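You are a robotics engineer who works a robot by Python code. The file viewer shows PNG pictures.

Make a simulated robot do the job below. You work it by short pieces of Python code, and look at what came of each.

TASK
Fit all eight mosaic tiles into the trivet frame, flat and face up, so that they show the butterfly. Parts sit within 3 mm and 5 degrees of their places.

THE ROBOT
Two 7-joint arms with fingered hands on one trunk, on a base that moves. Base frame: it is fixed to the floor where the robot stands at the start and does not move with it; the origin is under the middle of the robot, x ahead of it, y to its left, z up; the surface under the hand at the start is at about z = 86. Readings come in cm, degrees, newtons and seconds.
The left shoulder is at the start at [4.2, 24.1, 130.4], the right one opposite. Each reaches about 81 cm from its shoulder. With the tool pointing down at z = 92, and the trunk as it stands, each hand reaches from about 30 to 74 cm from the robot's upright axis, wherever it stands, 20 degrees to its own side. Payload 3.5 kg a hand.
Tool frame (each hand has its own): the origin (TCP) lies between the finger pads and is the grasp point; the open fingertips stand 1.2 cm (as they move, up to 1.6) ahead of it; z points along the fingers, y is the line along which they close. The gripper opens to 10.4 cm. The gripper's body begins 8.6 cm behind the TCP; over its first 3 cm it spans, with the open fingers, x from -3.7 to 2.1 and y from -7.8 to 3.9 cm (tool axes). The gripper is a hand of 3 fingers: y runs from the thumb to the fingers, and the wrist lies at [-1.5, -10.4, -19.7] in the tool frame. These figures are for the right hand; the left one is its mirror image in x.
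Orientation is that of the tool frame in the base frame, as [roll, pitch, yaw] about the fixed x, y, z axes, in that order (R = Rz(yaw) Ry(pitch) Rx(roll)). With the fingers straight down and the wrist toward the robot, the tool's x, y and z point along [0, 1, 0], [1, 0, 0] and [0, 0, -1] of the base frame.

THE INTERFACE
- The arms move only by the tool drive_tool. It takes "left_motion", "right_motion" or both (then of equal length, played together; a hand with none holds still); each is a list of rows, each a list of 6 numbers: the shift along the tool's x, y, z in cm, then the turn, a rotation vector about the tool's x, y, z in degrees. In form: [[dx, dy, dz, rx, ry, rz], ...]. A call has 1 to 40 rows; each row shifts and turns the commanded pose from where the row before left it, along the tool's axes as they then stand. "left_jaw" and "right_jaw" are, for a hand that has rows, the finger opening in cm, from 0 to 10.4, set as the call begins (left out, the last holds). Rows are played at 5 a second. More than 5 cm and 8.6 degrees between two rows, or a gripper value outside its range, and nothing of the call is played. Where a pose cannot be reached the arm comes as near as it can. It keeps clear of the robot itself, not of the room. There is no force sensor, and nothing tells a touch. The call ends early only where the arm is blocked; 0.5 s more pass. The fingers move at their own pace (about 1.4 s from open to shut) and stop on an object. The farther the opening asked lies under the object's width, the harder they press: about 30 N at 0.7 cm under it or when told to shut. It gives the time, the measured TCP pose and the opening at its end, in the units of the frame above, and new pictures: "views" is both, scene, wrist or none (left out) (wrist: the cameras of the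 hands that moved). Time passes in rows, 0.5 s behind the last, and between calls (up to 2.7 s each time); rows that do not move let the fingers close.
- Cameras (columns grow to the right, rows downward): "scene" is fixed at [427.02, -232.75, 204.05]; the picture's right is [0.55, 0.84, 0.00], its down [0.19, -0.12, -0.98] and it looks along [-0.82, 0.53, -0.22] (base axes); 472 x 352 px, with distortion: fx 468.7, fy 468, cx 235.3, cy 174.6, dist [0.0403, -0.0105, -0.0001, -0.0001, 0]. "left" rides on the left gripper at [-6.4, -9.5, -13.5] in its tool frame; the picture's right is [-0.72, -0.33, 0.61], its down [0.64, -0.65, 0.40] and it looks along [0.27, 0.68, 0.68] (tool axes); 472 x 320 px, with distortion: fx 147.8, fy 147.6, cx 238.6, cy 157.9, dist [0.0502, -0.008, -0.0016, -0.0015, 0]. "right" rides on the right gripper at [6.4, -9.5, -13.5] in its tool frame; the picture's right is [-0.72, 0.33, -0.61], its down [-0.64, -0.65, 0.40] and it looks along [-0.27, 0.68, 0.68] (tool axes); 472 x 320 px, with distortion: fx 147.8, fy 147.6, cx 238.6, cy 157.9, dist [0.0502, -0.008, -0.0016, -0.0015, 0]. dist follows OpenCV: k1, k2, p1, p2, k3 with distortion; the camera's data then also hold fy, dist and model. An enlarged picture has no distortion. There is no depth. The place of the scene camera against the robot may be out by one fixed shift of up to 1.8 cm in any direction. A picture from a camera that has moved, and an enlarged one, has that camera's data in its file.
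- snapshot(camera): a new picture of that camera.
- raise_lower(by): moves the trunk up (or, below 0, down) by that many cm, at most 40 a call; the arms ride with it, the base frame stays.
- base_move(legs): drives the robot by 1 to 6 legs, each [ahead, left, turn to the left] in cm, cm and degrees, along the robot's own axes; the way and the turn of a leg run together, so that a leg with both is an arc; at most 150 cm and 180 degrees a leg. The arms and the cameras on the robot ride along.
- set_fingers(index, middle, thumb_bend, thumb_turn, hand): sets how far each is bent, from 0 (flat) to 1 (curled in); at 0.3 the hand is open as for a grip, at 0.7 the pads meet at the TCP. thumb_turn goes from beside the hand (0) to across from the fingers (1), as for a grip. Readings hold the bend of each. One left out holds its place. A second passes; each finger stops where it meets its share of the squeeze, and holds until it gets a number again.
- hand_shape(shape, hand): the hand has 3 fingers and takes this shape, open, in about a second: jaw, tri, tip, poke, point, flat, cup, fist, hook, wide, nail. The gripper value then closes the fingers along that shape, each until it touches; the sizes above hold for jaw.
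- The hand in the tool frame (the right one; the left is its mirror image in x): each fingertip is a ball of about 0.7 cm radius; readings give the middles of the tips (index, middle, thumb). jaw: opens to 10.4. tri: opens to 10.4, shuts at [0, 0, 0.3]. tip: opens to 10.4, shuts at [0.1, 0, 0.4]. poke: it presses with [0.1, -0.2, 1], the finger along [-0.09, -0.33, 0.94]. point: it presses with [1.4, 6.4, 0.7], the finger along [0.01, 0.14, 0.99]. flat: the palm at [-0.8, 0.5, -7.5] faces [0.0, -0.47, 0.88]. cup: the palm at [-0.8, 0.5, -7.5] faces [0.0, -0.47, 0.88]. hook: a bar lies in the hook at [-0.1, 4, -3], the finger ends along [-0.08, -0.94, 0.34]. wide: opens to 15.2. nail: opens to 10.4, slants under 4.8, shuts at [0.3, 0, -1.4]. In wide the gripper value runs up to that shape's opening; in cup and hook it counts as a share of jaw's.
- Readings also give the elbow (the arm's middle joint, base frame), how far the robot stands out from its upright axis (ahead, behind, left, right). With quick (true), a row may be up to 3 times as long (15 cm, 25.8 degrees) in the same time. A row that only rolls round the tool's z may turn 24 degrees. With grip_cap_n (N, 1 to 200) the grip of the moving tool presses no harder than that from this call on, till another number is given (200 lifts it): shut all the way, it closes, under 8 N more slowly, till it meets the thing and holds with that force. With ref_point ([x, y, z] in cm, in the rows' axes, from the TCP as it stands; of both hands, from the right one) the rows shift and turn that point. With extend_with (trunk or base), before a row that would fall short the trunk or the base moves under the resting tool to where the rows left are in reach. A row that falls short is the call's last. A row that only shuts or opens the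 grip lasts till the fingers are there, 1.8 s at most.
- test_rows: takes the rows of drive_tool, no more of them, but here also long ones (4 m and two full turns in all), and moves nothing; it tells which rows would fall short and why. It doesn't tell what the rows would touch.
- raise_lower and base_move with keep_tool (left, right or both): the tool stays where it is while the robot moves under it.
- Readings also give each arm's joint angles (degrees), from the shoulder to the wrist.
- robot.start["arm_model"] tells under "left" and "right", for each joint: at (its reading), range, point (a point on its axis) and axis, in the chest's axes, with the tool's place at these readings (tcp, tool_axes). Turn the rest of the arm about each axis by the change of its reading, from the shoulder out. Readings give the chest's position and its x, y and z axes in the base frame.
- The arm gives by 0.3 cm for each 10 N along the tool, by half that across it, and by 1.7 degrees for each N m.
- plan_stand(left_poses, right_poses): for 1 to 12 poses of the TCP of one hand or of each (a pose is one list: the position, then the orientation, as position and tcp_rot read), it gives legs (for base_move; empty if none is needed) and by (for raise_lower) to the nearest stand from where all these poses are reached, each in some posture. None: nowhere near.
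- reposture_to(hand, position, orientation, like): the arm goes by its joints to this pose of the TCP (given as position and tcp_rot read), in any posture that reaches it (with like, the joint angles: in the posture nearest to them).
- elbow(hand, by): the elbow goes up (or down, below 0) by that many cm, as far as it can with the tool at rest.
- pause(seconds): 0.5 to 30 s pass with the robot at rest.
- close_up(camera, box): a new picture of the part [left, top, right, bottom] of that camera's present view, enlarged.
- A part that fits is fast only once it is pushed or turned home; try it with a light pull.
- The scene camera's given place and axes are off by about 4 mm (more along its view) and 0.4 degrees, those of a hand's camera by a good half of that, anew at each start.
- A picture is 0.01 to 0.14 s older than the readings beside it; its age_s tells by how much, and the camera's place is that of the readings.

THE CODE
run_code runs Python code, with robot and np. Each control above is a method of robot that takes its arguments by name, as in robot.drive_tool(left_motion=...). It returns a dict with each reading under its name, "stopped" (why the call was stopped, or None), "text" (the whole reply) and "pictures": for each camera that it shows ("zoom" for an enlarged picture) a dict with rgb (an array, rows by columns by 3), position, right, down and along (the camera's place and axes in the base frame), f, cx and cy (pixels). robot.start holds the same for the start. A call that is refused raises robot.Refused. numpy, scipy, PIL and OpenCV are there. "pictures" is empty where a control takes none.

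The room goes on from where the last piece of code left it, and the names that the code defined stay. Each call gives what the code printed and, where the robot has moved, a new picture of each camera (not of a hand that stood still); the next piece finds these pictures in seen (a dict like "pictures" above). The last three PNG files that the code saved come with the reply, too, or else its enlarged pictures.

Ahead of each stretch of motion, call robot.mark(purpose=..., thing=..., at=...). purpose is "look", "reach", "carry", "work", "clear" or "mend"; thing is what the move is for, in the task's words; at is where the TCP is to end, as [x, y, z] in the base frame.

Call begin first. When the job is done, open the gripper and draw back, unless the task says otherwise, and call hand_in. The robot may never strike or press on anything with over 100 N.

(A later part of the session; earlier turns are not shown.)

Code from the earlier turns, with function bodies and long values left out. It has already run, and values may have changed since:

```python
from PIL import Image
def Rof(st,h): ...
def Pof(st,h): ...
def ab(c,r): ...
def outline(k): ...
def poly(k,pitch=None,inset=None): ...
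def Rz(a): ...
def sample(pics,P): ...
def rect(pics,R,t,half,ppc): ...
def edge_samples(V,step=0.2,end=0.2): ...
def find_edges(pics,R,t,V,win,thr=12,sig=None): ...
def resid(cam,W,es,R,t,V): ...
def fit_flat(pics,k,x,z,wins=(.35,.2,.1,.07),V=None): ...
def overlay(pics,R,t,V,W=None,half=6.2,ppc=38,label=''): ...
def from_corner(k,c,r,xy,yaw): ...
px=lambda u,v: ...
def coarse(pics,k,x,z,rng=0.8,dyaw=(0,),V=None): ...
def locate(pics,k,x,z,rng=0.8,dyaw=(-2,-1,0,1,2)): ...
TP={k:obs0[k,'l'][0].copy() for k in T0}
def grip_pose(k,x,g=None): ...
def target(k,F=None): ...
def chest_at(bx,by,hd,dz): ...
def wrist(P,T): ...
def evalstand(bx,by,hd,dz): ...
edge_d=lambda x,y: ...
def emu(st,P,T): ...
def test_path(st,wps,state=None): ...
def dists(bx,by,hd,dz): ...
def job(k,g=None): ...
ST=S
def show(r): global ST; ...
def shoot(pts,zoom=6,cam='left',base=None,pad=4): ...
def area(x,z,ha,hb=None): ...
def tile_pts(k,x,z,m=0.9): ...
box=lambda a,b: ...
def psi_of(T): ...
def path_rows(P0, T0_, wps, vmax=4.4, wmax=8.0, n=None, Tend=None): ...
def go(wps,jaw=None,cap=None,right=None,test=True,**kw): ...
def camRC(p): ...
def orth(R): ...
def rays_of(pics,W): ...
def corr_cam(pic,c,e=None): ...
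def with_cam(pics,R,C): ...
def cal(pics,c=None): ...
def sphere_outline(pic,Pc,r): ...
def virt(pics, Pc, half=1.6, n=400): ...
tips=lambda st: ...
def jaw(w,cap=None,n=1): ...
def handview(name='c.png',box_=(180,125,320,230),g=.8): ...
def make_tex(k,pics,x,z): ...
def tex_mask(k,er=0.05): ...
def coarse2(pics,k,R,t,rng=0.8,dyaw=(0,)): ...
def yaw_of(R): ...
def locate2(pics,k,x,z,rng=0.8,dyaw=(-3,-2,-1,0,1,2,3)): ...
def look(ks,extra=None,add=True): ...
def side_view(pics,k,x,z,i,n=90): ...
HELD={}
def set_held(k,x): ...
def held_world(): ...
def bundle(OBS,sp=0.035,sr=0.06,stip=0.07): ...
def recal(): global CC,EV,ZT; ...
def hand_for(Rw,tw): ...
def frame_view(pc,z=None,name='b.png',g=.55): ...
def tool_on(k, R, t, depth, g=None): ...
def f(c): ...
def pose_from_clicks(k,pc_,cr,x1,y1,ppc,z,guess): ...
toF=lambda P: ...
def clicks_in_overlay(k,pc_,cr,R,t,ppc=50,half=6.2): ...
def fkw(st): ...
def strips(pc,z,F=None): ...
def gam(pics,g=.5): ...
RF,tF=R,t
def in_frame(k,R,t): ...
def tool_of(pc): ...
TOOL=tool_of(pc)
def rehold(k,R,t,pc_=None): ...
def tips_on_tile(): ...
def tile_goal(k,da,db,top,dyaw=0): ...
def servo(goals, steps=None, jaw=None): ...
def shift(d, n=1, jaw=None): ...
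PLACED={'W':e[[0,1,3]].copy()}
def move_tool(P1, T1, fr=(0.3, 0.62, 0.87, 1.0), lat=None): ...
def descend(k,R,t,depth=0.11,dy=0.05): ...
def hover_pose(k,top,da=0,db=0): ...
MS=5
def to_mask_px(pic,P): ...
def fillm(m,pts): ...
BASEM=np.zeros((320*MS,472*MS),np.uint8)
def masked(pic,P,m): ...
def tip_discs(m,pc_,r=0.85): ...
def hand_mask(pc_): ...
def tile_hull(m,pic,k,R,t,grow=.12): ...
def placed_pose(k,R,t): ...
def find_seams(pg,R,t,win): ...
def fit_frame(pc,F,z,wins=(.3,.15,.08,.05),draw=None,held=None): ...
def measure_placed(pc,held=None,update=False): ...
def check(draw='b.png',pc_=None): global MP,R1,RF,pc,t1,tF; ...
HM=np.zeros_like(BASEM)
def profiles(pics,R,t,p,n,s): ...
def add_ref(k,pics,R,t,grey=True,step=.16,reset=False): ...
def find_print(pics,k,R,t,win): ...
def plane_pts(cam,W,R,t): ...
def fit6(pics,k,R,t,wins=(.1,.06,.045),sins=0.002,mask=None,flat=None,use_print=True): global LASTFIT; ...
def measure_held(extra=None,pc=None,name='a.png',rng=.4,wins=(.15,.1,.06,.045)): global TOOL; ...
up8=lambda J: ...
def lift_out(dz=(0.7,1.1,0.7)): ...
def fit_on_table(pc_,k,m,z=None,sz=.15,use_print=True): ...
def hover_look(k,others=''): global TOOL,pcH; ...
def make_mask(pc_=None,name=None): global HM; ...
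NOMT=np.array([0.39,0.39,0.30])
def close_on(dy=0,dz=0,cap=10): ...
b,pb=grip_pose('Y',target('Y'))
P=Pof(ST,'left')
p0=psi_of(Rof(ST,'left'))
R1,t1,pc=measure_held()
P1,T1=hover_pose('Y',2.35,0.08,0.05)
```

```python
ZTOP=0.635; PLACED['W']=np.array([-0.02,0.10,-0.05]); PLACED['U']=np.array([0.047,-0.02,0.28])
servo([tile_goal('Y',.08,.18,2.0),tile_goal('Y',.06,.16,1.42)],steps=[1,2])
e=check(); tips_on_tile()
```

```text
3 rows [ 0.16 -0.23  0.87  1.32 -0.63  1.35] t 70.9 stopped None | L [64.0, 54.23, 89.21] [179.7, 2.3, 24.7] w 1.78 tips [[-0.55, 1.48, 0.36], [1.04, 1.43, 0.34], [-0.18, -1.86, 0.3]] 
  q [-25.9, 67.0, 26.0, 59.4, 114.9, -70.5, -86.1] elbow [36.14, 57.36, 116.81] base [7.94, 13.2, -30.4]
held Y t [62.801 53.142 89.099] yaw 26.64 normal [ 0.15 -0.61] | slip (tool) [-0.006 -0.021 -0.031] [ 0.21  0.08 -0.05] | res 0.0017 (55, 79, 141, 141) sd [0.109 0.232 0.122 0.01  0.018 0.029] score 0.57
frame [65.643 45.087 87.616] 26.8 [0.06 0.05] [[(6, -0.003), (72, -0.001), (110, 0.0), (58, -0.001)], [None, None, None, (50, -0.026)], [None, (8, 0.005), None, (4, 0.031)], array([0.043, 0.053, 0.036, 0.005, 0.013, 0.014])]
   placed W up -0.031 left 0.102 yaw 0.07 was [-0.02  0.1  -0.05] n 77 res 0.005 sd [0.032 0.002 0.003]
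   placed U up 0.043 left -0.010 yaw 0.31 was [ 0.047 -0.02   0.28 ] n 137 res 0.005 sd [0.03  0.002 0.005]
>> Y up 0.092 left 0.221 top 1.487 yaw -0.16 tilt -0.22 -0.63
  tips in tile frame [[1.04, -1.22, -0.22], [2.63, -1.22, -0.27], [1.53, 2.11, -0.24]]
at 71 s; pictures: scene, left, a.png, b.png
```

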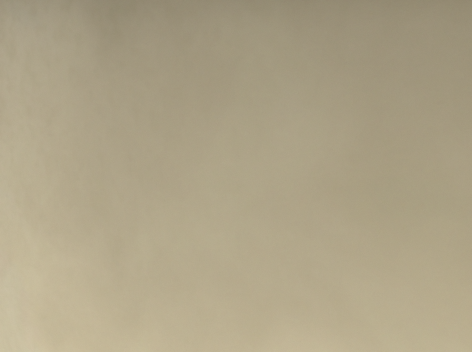

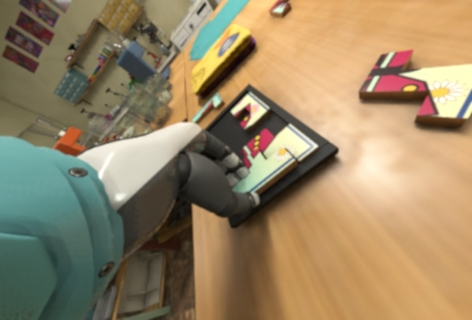

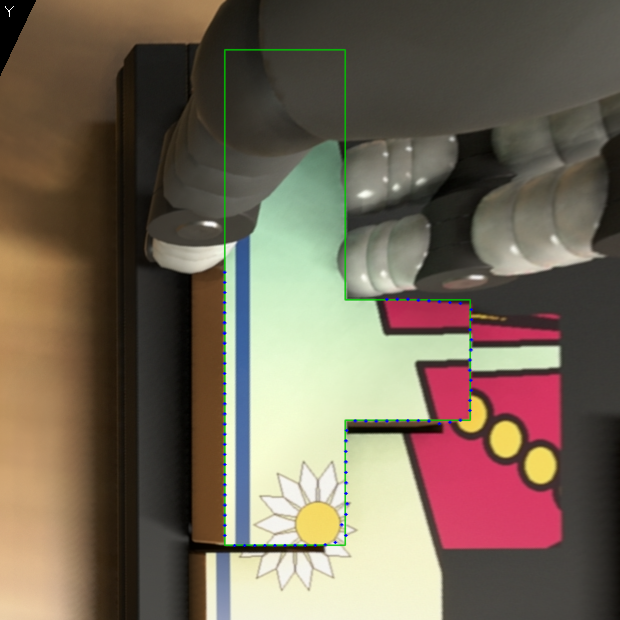

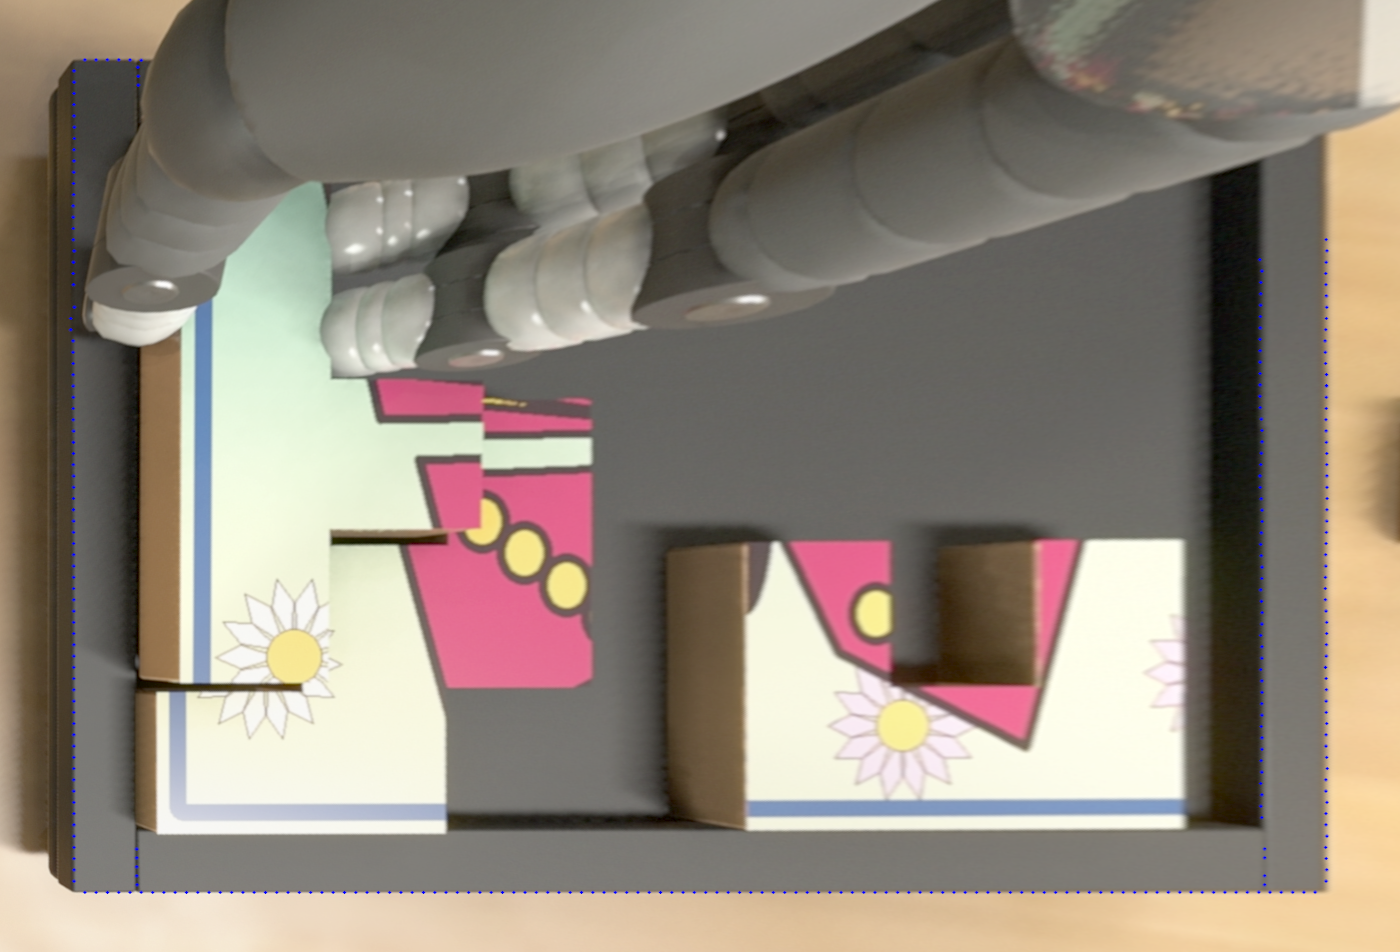

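```python
servo([tile_goal('Y',-.01,-.02,1.38),tile_goal('Y',-.01,-.01,1.03)],steps=[1,2])
e=check(); tips_on_tile()
```

```text
3 rows [-0.07  0.22  0.47 -0.64 -0.2  -0.13] t 71.8 stopped None | L [64.19, 53.93, 88.95] [179.0, 2.4, 24.7] w 1.78 tips [[-0.55, 1.48, 0.36], [1.04, 1.43, 0.34], [-0.18, -1.86, 0.3]] 
  q [-24.5, 66.5, 25.0, 58.5, 115.1, -70.7, -86.8] elbow [35.76, 57.59, 116.44] base [7.94, 13.2, -30.4]
held Y t [62.75  53.064 88.932] yaw 26.35 normal [0.05 0.15] | slip (tool) [-0.003 -0.007  0.   ] [-0.02  0.22 -0.25] | res 0.0015 (57, 80, 140, 140) sd [0.104 0.219 0.12  0.01  0.018 0.027] score 0.54
frame [65.559 45.218 87.753] 26.73 [0.02 0.01] [[(7, -0.002), (73, 0.001), (110, 0.001), (58, -0.004)], [None, None, None, (49, -0.031)], [None, (10, -0.005), None, (5, 0.01)], array([0.039, 0.048, 0.036, 0.005, 0.012, 0.013])]
   placed W up -0.039 left 0.059 yaw -0.42 was [-0.02  0.1  -0.05] n 75 res 0.004 sd [0.032 0.002 0.003]
   placed U up 0.044 left -0.007 yaw 0.32 was [ 0.047 -0.02   0.28 ] n 137 res 0.005 sd [0.03  0.002 0.006]
>> Y up 0.020 left 0.021 top 1.180 yaw -0.37 tilt 0.09 0.12
  tips in tile frame [[1.05, -1.22, -0.22], [2.64, -1.22, -0.26], [1.52, 2.11, -0.23]]
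at 72 s; pictures: scene, left, a.png, b.png
```

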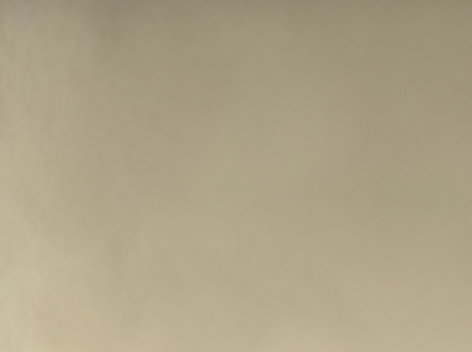

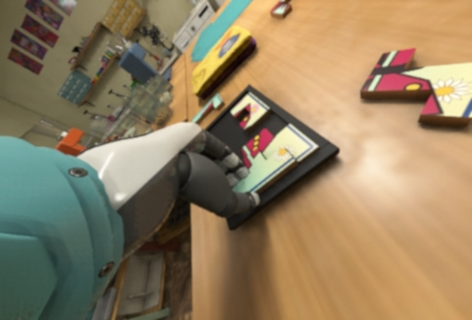

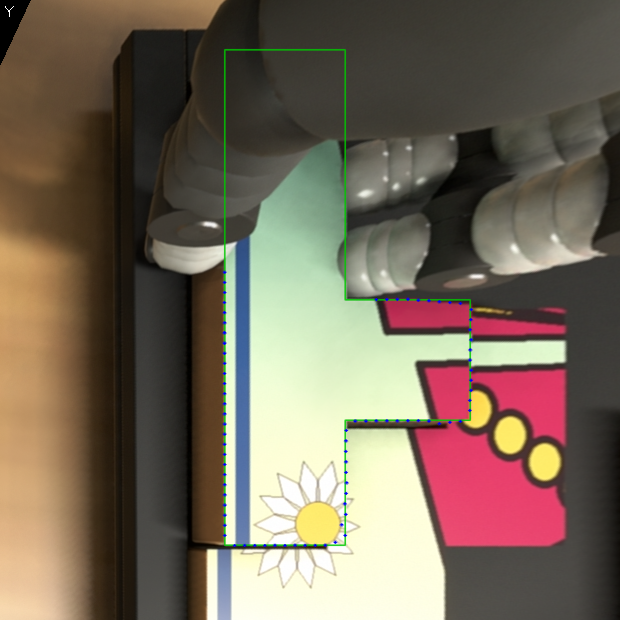

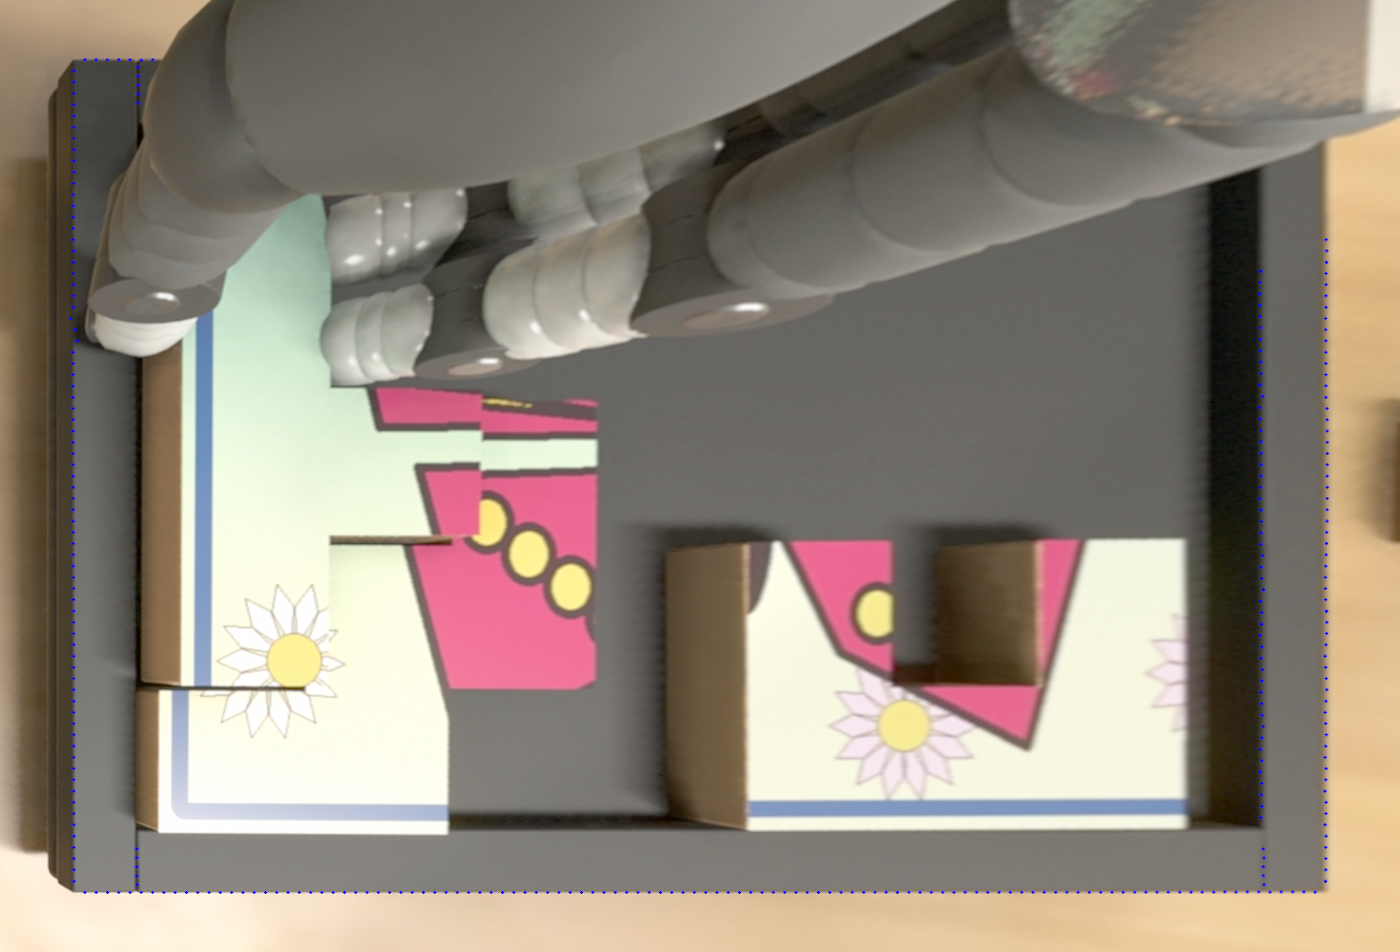

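```python
PLACED['W']=MP['W'][[0,1,3]].copy()
robot.mark(purpose='clear',thing='mosaic tile (Y-shaped, left edge)',at=[float(v) for v in Pof(ST,'left')])
jaw(3.2); HELD['t']=HELD['t']+[0,0,.5]; e=check(); tips_on_tile()
```

```text
t 73.2 stopped None | L [64.16, 54.01, 88.83] [179.0, 2.4, 24.7] w 3.2 tips [[-0.63, 2.28, 0.35], [1.13, 2.34, 0.39], [0.09, -2.49, 0.3]] 
  q [-24.4, 66.5, 24.9, 58.5, 115.0, -70.7, -86.8] elbow [35.76, 57.59, 116.44] base [7.94, 13.2, -30.4]
held Y t [62.745 52.896 88.363] yaw 25.68 normal [ 0.1  -0.06] | slip (tool) [ 0.038  0.076 -0.101] [ 0.14 -0.16 -0.63] | res 0.0019 (67, 93, 145, 145) sd [0.115 0.22  0.115 0.01  0.018 0.028] score 0.6
frame [65.52  45.101 87.657] 26.7 [0.1  0.04] [[(5, 0.001), (64, -0.004), (110, 0.0), (58, -0.006)], [None, None, None, (49, -0.023)], [None, (6, 0.008), None, (5, 0.022)], array([0.043, 0.051, 0.038, 0.005, 0.014, 0.015])]
   placed W up -0.037 left 0.036 yaw -0.83 was [-0.039  0.059 -0.423] n 79 res 0.004 sd [0.031 0.002 0.003]
   placed U up 0.041 left -0.012 yaw 0.29 was [ 0.047 -0.02   0.28 ] n 137 res 0.004 sd [0.029 0.002 0.006]
>> Y up 0.022 left -0.040 top 0.706 yaw -1.02 tilt -0.04 -0.08
  tips in tile frame [[0.95, -1.93, 0.21], [2.7, -2.02, 0.1], [1.76, 2.83, 0.14]]
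at 73 s; pictures: scene, left, a.png, b.png
```

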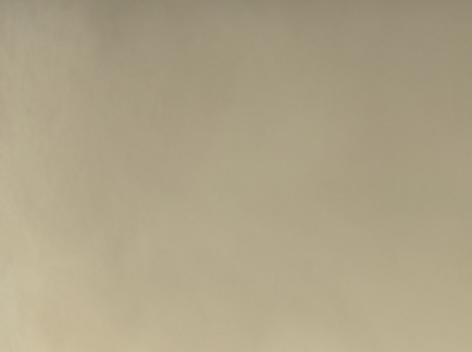

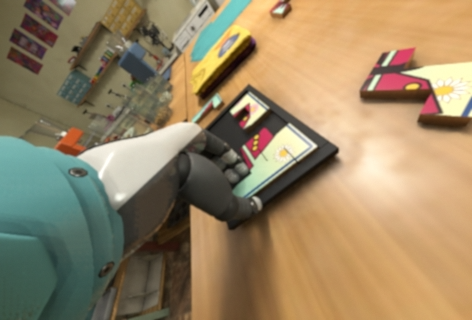

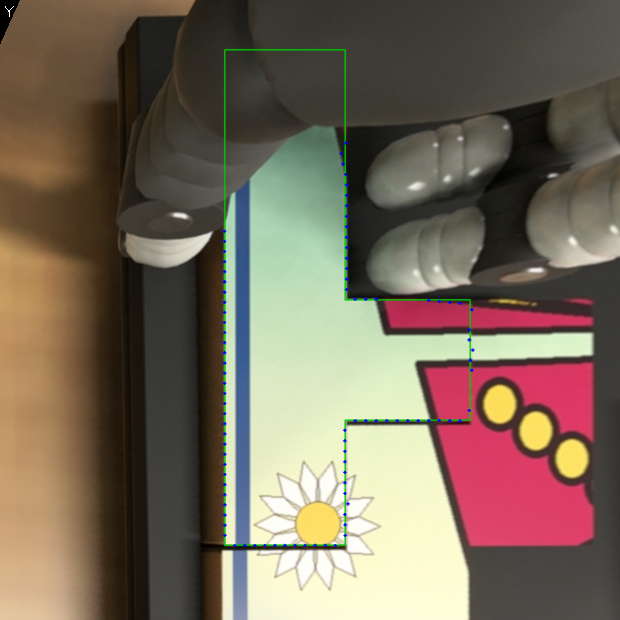

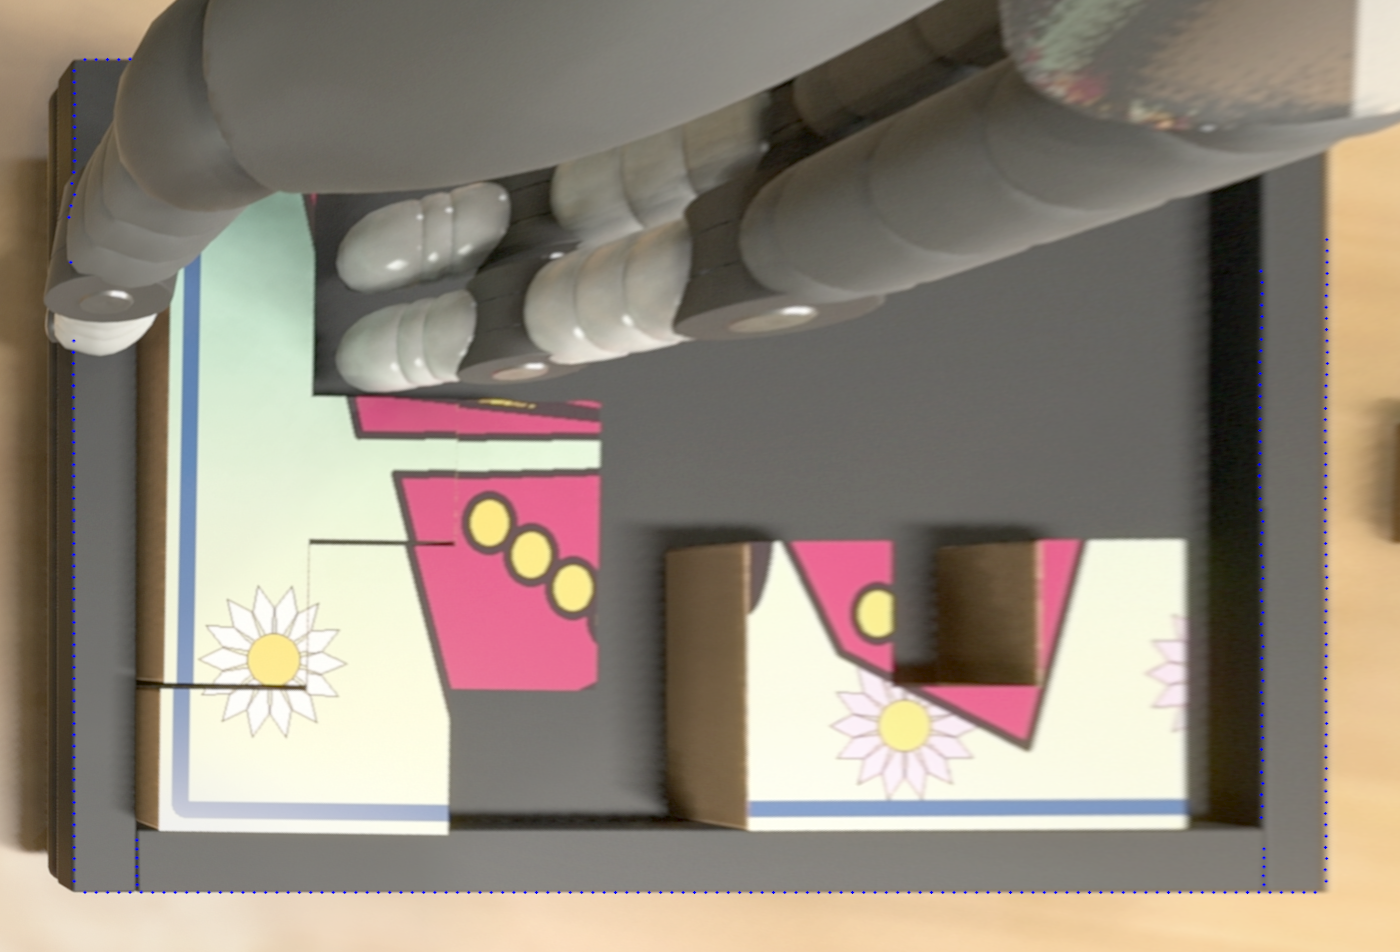

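```python
PLACED['W']=MP['W'][[0,1,3]].copy()
def moves_F(ds,jaw=None):
    # shifts in the frame's axes (up, left, z), one row each
    M=TOOL[1].T@RF; a={'left_motion':[[float(v) for v in M@np.array(d,float)]+[0,0,0] for d in ds]}
    if jaw is not None: a['left_jaw']=float(jaw)
    r=robot.drive_tool(**a); show(r); HELD['t']=HELD['t']-M@np.sum(ds,0)
robot.mark(purpose='work',thing='mosaic tile (Y-shaped), pushed home against the left wall',at=[float(v) for v in Pof(ST,'left')+RF@[0,.8,.1]])
moves_F([(0.03,.15,.1),(0,.4,0),(0,.25,0)]); e=check(); tips_on_tile()
```

```text
t 74.1 stopped None | L [63.82, 54.54, 88.92] [178.9, 2.5, 24.6] w 3.14 tips [[-0.63, 2.28, 0.35], [1.13, 2.34, 0.39], [-0.01, -2.35, 0.26]] 
  q [-25.4, 66.3, 26.2, 57.8, 115.2, -71.4, -87.7] elbow [35.85, 57.77, 116.52] base [7.94, 13.2, -30.4]
held Y t [62.662 52.976 88.494] yaw 26.66 normal [0.26 0.07] | slip (tool) [ 0.028 -0.213 -0.008] [0.01 0.18 0.87] | res 0.0017 (72, 86, 150, 150) sd [0.09  0.206 0.118 0.01  0.018 0.027] score 0.6
frame [65.499 45.08  87.776] 26.82 [0.04 0.05] [[(2, 0.02), (58, -0.002), (110, 0.001), (59, 0.004)], [None, None, None, (50, -0.03)], [None, (6, -0.0), None, None], array([0.065, 0.061, 0.042, 0.006, 0.023, 0.025])]
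   placed W up -0.031 left 0.029 yaw -0.79 was [-0.037  0.036 -0.834] n 76 res 0.005 sd [0.032 0.002 0.004]
   placed U up 0.045 left -0.019 yaw 0.31 was [ 0.047 -0.02   0.28 ] n 137 res 0.006 sd [0.031 0.003 0.006]
>> Y up 0.031 left 0.076 top 0.723 yaw -0.16 tilt 0.21 -0.08
  tips in tile frame [[0.91, -1.35, 0.31], [2.67, -1.47, 0.2], [1.69, 3.26, 0.28]]
at 74 s; pictures: scene, left, a.png, b.png
```

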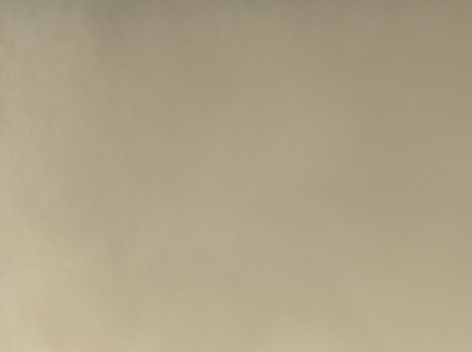

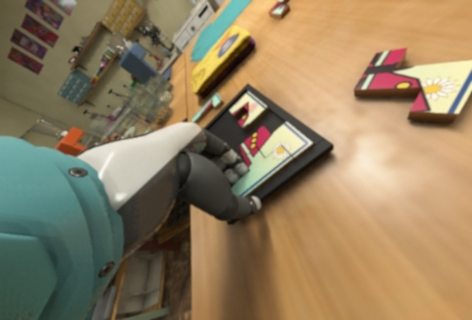

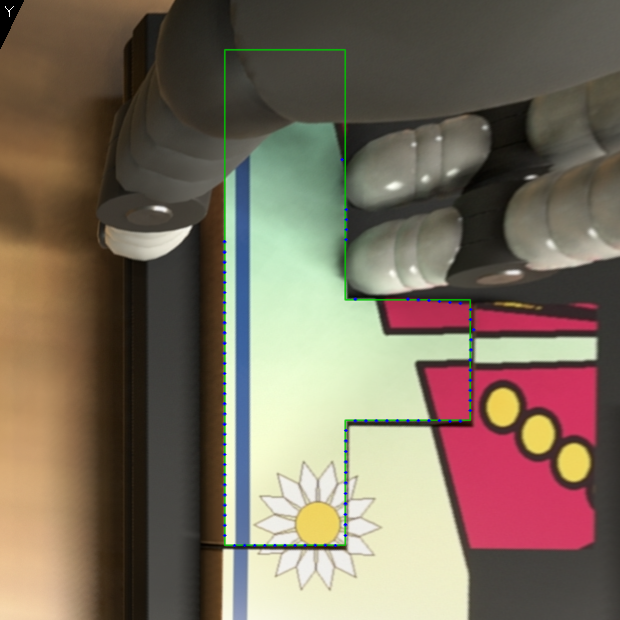

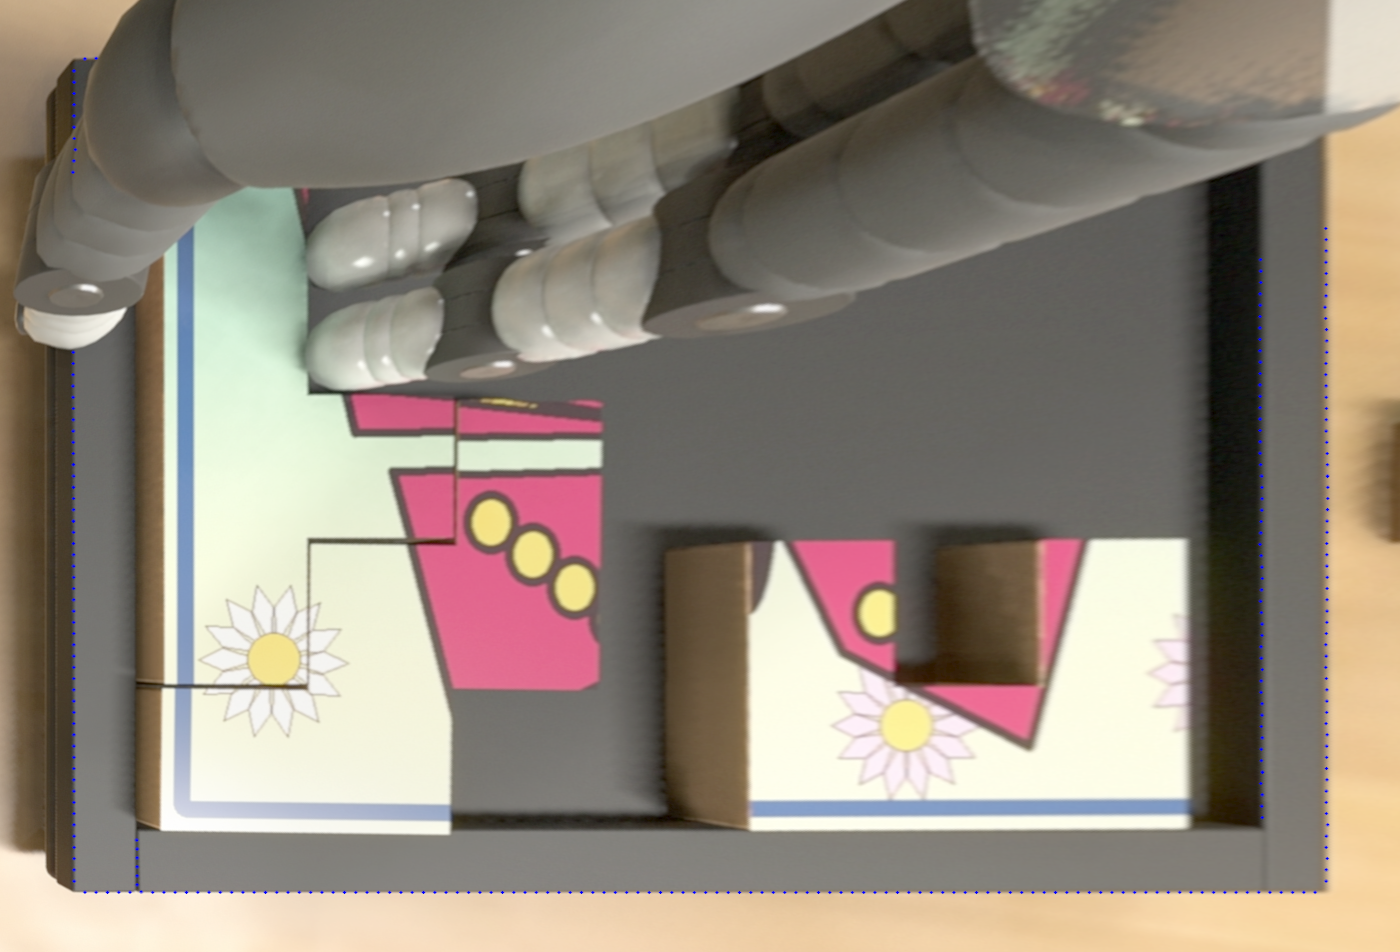

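```python
PLACED['W']=MP['W'][[0,1,3]].copy(); PLACED['Y']=e[[0,1,3]].copy()
MP=measure_placed(pc)
print(toF(pc[0]['position']))
c=tF+RF@[-2.2,7.0,ZTOP]
V_=[(placed_pose(k,np.eye(3),np.zeros(3))[1][:2]+poly(k)@Rz(MP[k][3])[:2,:2].T+MP[k][:2]-PLACED[k][:2]-[-2.2,7.0]) for k in 'WY']
Image.fromarray(np.hstack([rect(pc,RF,c,3.4,105),overlay(pc,RF,c,V_,half=3.4,ppc=105)])).save('a.png')
for b in (9.0,6.2):
    a0=-3.75 if b>7.5 else -1.25
    s=np.arange(-.2,.2001,.02); Q=np.stack([np.tile(a0+s,(9,1)),np.repeat(b+np.linspace(-.1,.1,9)[:,None],len(s),1),np.full((9,len(s)),ZTOP)],-1)
    print(b,sample(pc,tF+Q@RF.T)[0].mean(0)[:,1].round(0))
```

```text
placed W up -0.028 left 0.032 yaw -0.81 was [-0.031  0.029 -0.789] n 120 res 0.006 sd [0.03  0.002 0.003]
   placed U up 0.045 left -0.019 yaw 0.31 was [ 0.047 -0.02   0.28 ] n 137 res 0.006 sd [0.031 0.003 0.006]
   placed Y up 0.035 left 0.019 yaw 0.04 was [ 0.031  0.076 -0.162] n 86 res 0.004 sd [0.033 0.002 0.003]
[[ -2.90392553  19.34136176 103.02293773]]
9.0 [239. 240. 240. 239. 223. 192. 197. 229. 226. 171.  87.  46.  44. 100. 187. 229. 233. 231. 230. 229. 228.]
6.2 [233. 233. 233. 233. 232. 233. 226. 192. 123.  59.  40.  42.  52. 100. 170. 219. 232. 232. 232. 232. 232.]
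at 74 s; pictures: a.png
```

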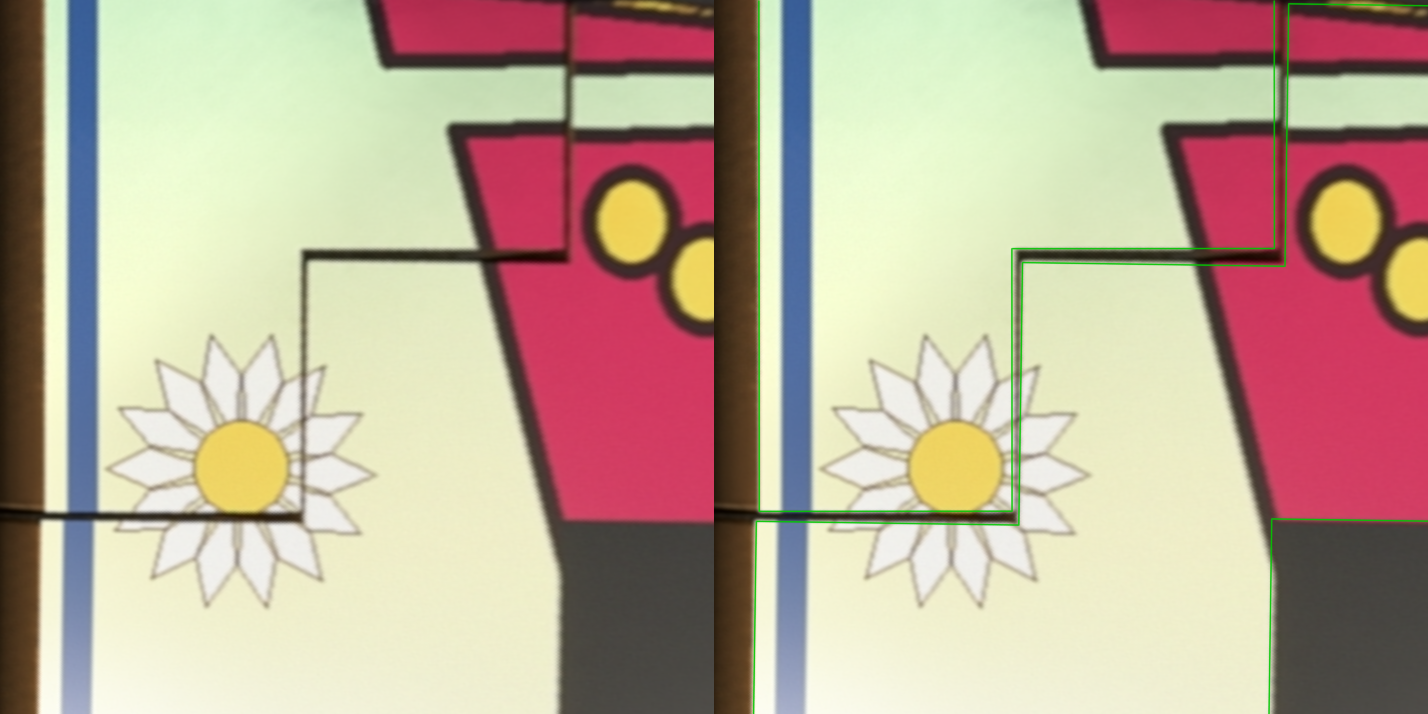

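```python
PLACED['Y']=MP['Y'][[0,1,3]].copy()
xy,ps=grip_pose('L',TP['L']); P=Pof(ST,'left'); p0=psi_of(Rof(ST,'left'))
w=[(P+RF@[0,-.15,0]+[0,0,1.6],p0),((69.5,44,91.3),p0),(np.r_[xy,90.0],ps)]
print(test_path(None,w+job('L')[1:],ST))
robot.mark(purpose='reach',thing='mosaic tile (L-shaped, upper right corner)',at=[float(xy[0]),float(xy[1]),87.35])
r=go(w,jaw=3.5,vmax=3.6)
Rk,tk=hover_look('L'); handview()
```

```text
every row is in reach
11 rows t 76.8 stopped None | L [76.91, 29.32, 90.01] [-179.8, 0.2, 24.1] w 3.24 tips [[-0.55, 2.4, 0.38], [1.13, 2.39, 0.39], [0.12, -2.53, 0.28]] 
  q [37.5, 53.1, -22.4, 58.7, 85.9, -64.2, -56.0] elbow [47.19, 45.17, 113.11] base [7.94, 13.2, -30.4]
L [76.804 29.536 87.285] -65.74 res 0.0027 (89, 90, 0, 0) sd z 0.023 inset 0.043
  tips in tile frame [[2.73, -0.41, 2.27], [2.73, 1.27, 2.26], [-2.19, 0.28, 2.39]]
at 77 s; pictures: scene, left, a.png, c.png
```

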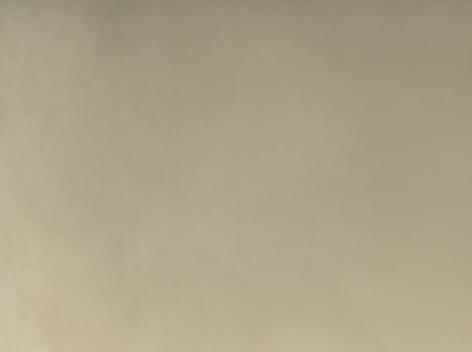

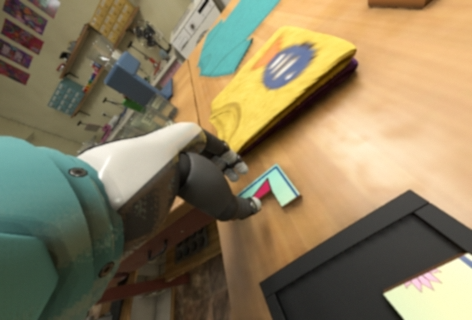

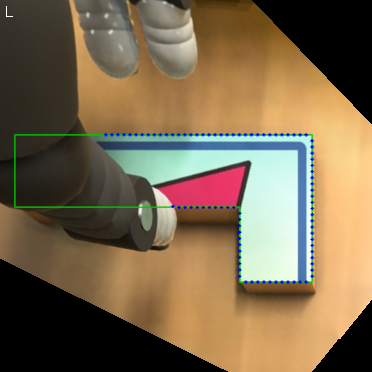

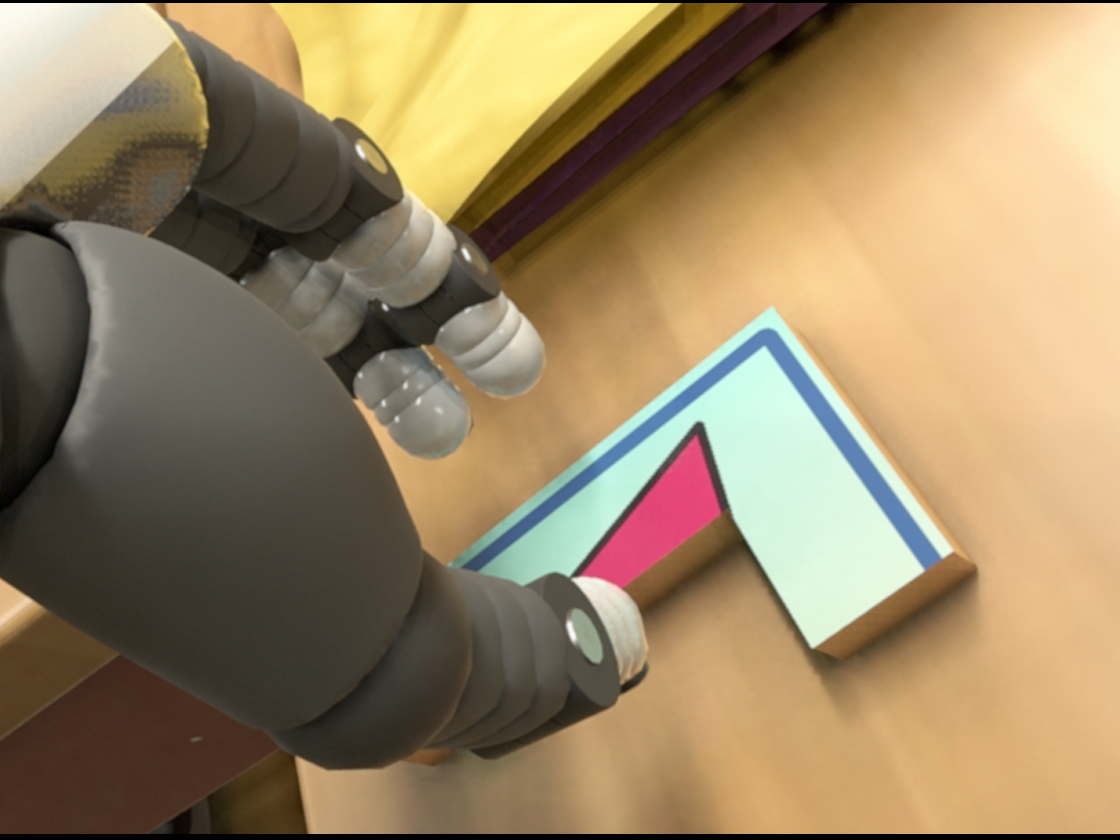

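```python
print(add_ref('L',pcH,Rk,tk,reset=True))
R1,t1,pc=descend('L',Rk,tk,depth=0.11)
def grip_state():
    q=(np.c_[np.array(ST['left_fingertips'])[:,:2],NOMT]-HELD['t'])@HELD['R']; print('  depths (nominal tips)',q[:,2].round(2)); return q
grip_state();
```

```text
159
[-0.15  0.22  2.55 -0.27  0.1  -0.21] t 78.0 stopped None | L [76.85, 28.94, 87.61] [179.8, -0.1, 24.4] w 3.24 tips [[-0.55, 2.4, 0.38], [1.13, 2.39, 0.39], [0.12, -2.53, 0.28]] 
  q [36.4, 50.9, -22.2, 55.9, 85.8, -61.6, -58.7] elbow [46.96, 45.1, 112.07] base [7.94, 13.2, -30.4]
held L t [76.828 29.602 87.352] yaw -65.83 normal [-0.04 -0.01] | slip (tool) [0.038 0.006 0.147] [-0.16  0.23 -0.16] | res 0.0015 (81, 85, 149, 149) sd [0.12  0.094 0.059 0.009 0.01  0.018] score 0.61
  tips in tile frame [[2.95, -0.58, -0.11], [2.93, 1.1, -0.12], [-1.99, 0.08, -0.03]]
  depths (nominal tips) [-0.12 -0.12 -0.05]
at 78 s; pictures: scene, left, a.png
```

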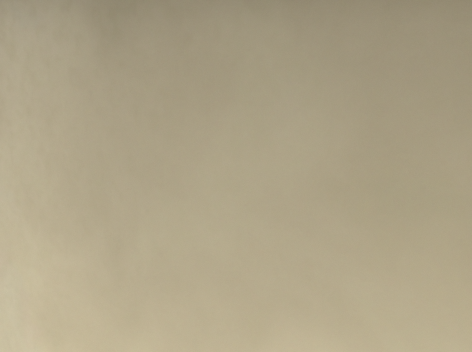

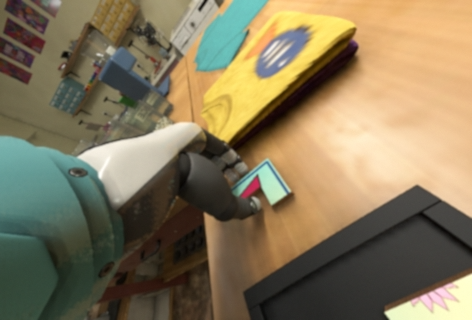

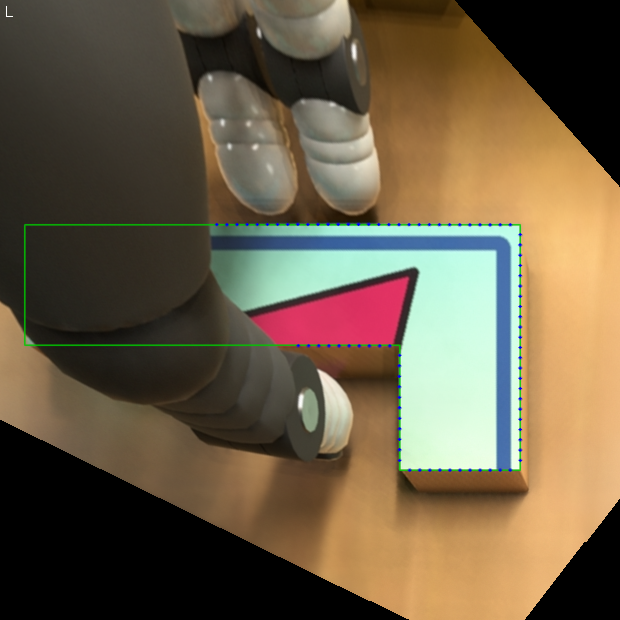

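```python
def trim_depth(want=-0.31):
    q=grip_state(); dz=q[:2,2].mean()-want
    if abs(dz)>0.06:
        r=robot.drive_tool(left_motion=[[0,0,float(dz),0,0,0]]); show(r); HELD['t']=HELD['t']-[0,0,dz]; measure_held(); q=grip_state()
    return q[:2,2].mean()
d=trim_depth()
if -0.42<d<-0.24: R1,t1,pc=close_on(); grip_state()
```

```text
depths (nominal tips) [-0.12 -0.12 -0.05]
t 78.5 stopped None | L [76.93, 29.12, 87.33] [179.8, -0.1, 24.4] w 3.24 tips [[-0.55, 2.4, 0.38], [1.13, 2.39, 0.39], [0.12, -2.53, 0.28]] 
  q [36.4, 50.7, -22.2, 55.5, 85.7, -61.4, -59.1] elbow [47.03, 44.75, 111.84] base [7.94, 13.2, -30.4]
held L t [76.73  29.517 87.265] yaw -65.8 normal [ 0.01 -0.06] | slip (tool) [-0.002 -0.009 -0.018] [-0.03  0.04  0.02] | res 0.0016 (73, 79, 148, 148) sd [0.121 0.096 0.059 0.009 0.01  0.018] score 0.63
  depths (nominal tips) [-0.33 -0.32 -0.26]
t 79.8 stopped None | L [76.91, 29.14, 87.3] [179.8, -0.1, 24.4] w 1.92 tips [[-0.66, 1.54, 0.44], [1.09, 1.68, 0.47], [0.0, -1.89, 0.33]] 
  q [36.4, 50.7, -22.2, 55.5, 85.7, -61.4, -59.1] elbow [47.03, 44.75, 111.84] base [7.94, 13.2, -30.4]
held L t [76.682 29.707 87.255] yaw -66.3 normal [ 0.06 -0.09] | slip (tool) [ 0.041 -0.171 -0.026] [-0.01  0.02 -0.52] | res 0.002 (65, 69, 115, 115) sd [0.106 0.109 0.045 0.008 0.007 0.014] score 0.58
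  tips in tile frame [[2.27, -0.71, -0.41], [2.39, 1.04, -0.43], [-1.16, -0.09, -0.31]]
  depths (nominal tips) [-0.36 -0.35 -0.28]
at 80 s; pictures: scene, left, c.png, a.png
```

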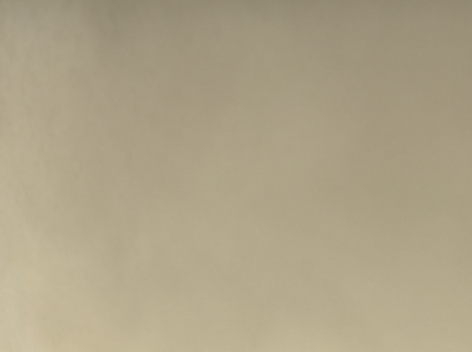

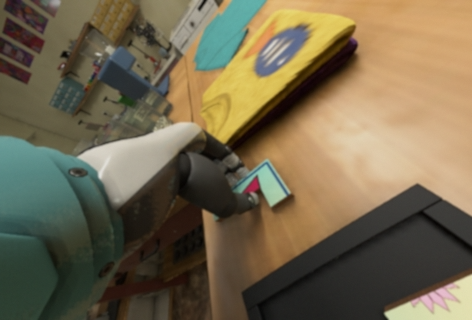

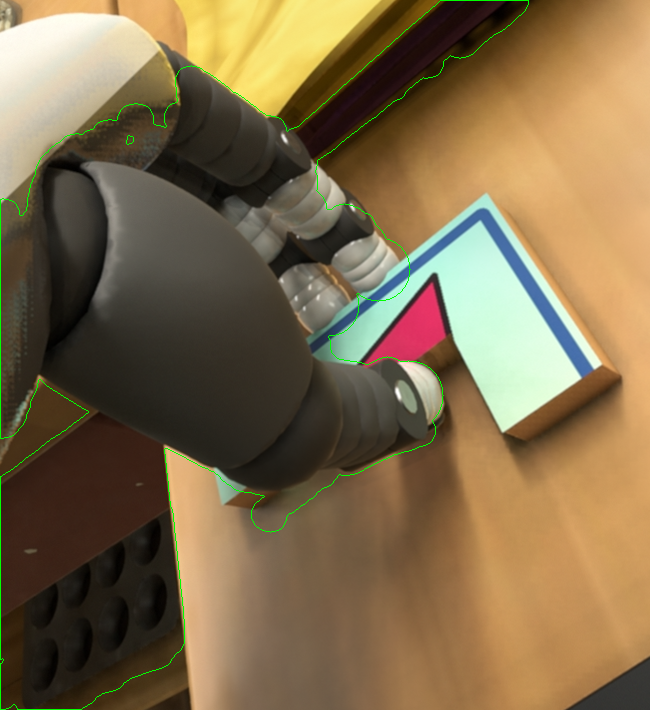

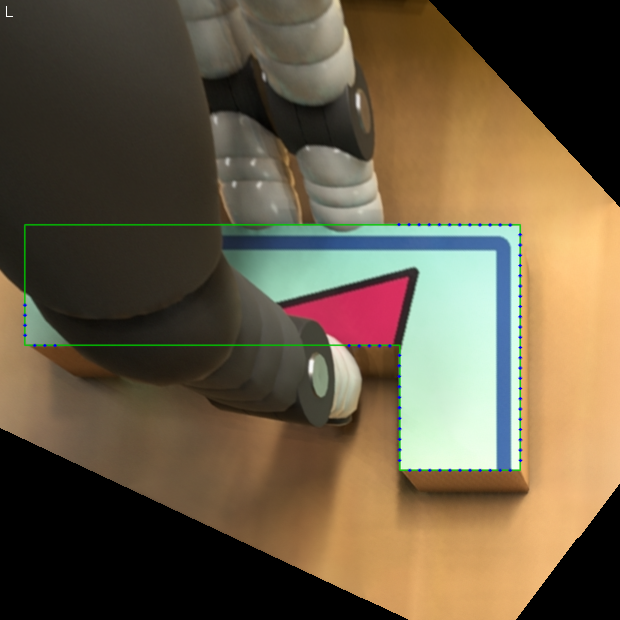

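```python
CLIP=np.zeros_like(BASEM); fillm(CLIP,np.array([(170,120),(212,120),(238,145),(255,168),(252,185),(280,200),(280,245),(240,242),(205,222),(170,204)])*MS)
def hand_mask(pc_):
    m=HM&CLIP; tip_discs(m,pc_); return m
FR=np.array([65.56,45.16,26.78]); ZR=87.66
P1,T1=hover_pose('L',1.65,-0.1,0.1)
robot.mark(purpose='carry',thing='mosaic tile (L-shaped, upper right corner)',at=[float(P1[0]),float(P1[1]),88.7])
P=Pof(ST,'left'); p0=psi_of(Rof(ST,'left'))
r=go([(P+[0,0,1.3],p0+2),(P+[-.6,2,2.6],p0+14),(P1+[.8,-2.5,.5],psi_of(T1)-14),(P1,psi_of(T1))],Tend=T1,vmax=3)
e=check(); tips_on_tile()
```

```text
14 rows t 83.2 stopped None | L [72.74, 42.32, 89.34] [179.8, -0.3, 117.7] w 1.89 tips [[-0.66, 1.54, 0.44], [1.27, 1.65, 0.34], [0.0, -1.89, 0.33]] 
  q [0.7, 63.1, -5.8, 96.1, 26.2, -71.1, 74.2] elbow [39.54, 53.61, 113.44] base [7.94, 13.2, -30.4]
held L t [72.039 42.003 89.277] yaw 27.23 normal [0.78 0.02] | slip (tool) [ 0.001 -0.005  0.002] [0.12 0.65 0.25] | res 0.0023 (61, 70, 120, 120) sd [0.121 0.111 0.055 0.008 0.009 0.015] score 0.57
frame [65.546 45.096 87.607] 26.67 [-0.01 -0.03] [[(34, 0.003), (45, -0.0), (1, -0.007), None], [(17, -0.021), None, None, None], [None, None, None, (12, -0.0)], array([0.067, 0.076, 0.042, 0.012, 0.012, 0.018])]
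   placed W up -0.019 left 0.009 yaw -0.86 was [-0.031  0.029 -0.789] n 74 res 0.007 sd [0.066 0.002 0.005]
   placed U up 0.056 left -0.032 yaw 0.38 was [ 0.047 -0.02   0.28 ] n 104 res 0.004 sd [0.032 0.002 0.002]
   placed Y up 0.039 left 0.010 yaw 0.19 was [0.035 0.019 0.041] n 119 res 0.005 sd [0.038 0.003 0.006]
>> L up -0.085 left 0.072 top 1.671 yaw 0.57 tilt 0.73 -0.31
  tips in tile frame [[2.28, -0.72, -0.38], [2.38, 1.21, -0.27], [-1.15, -0.09, -0.32]]
at 83 s; pictures: scene, left, a.png, b.png
```

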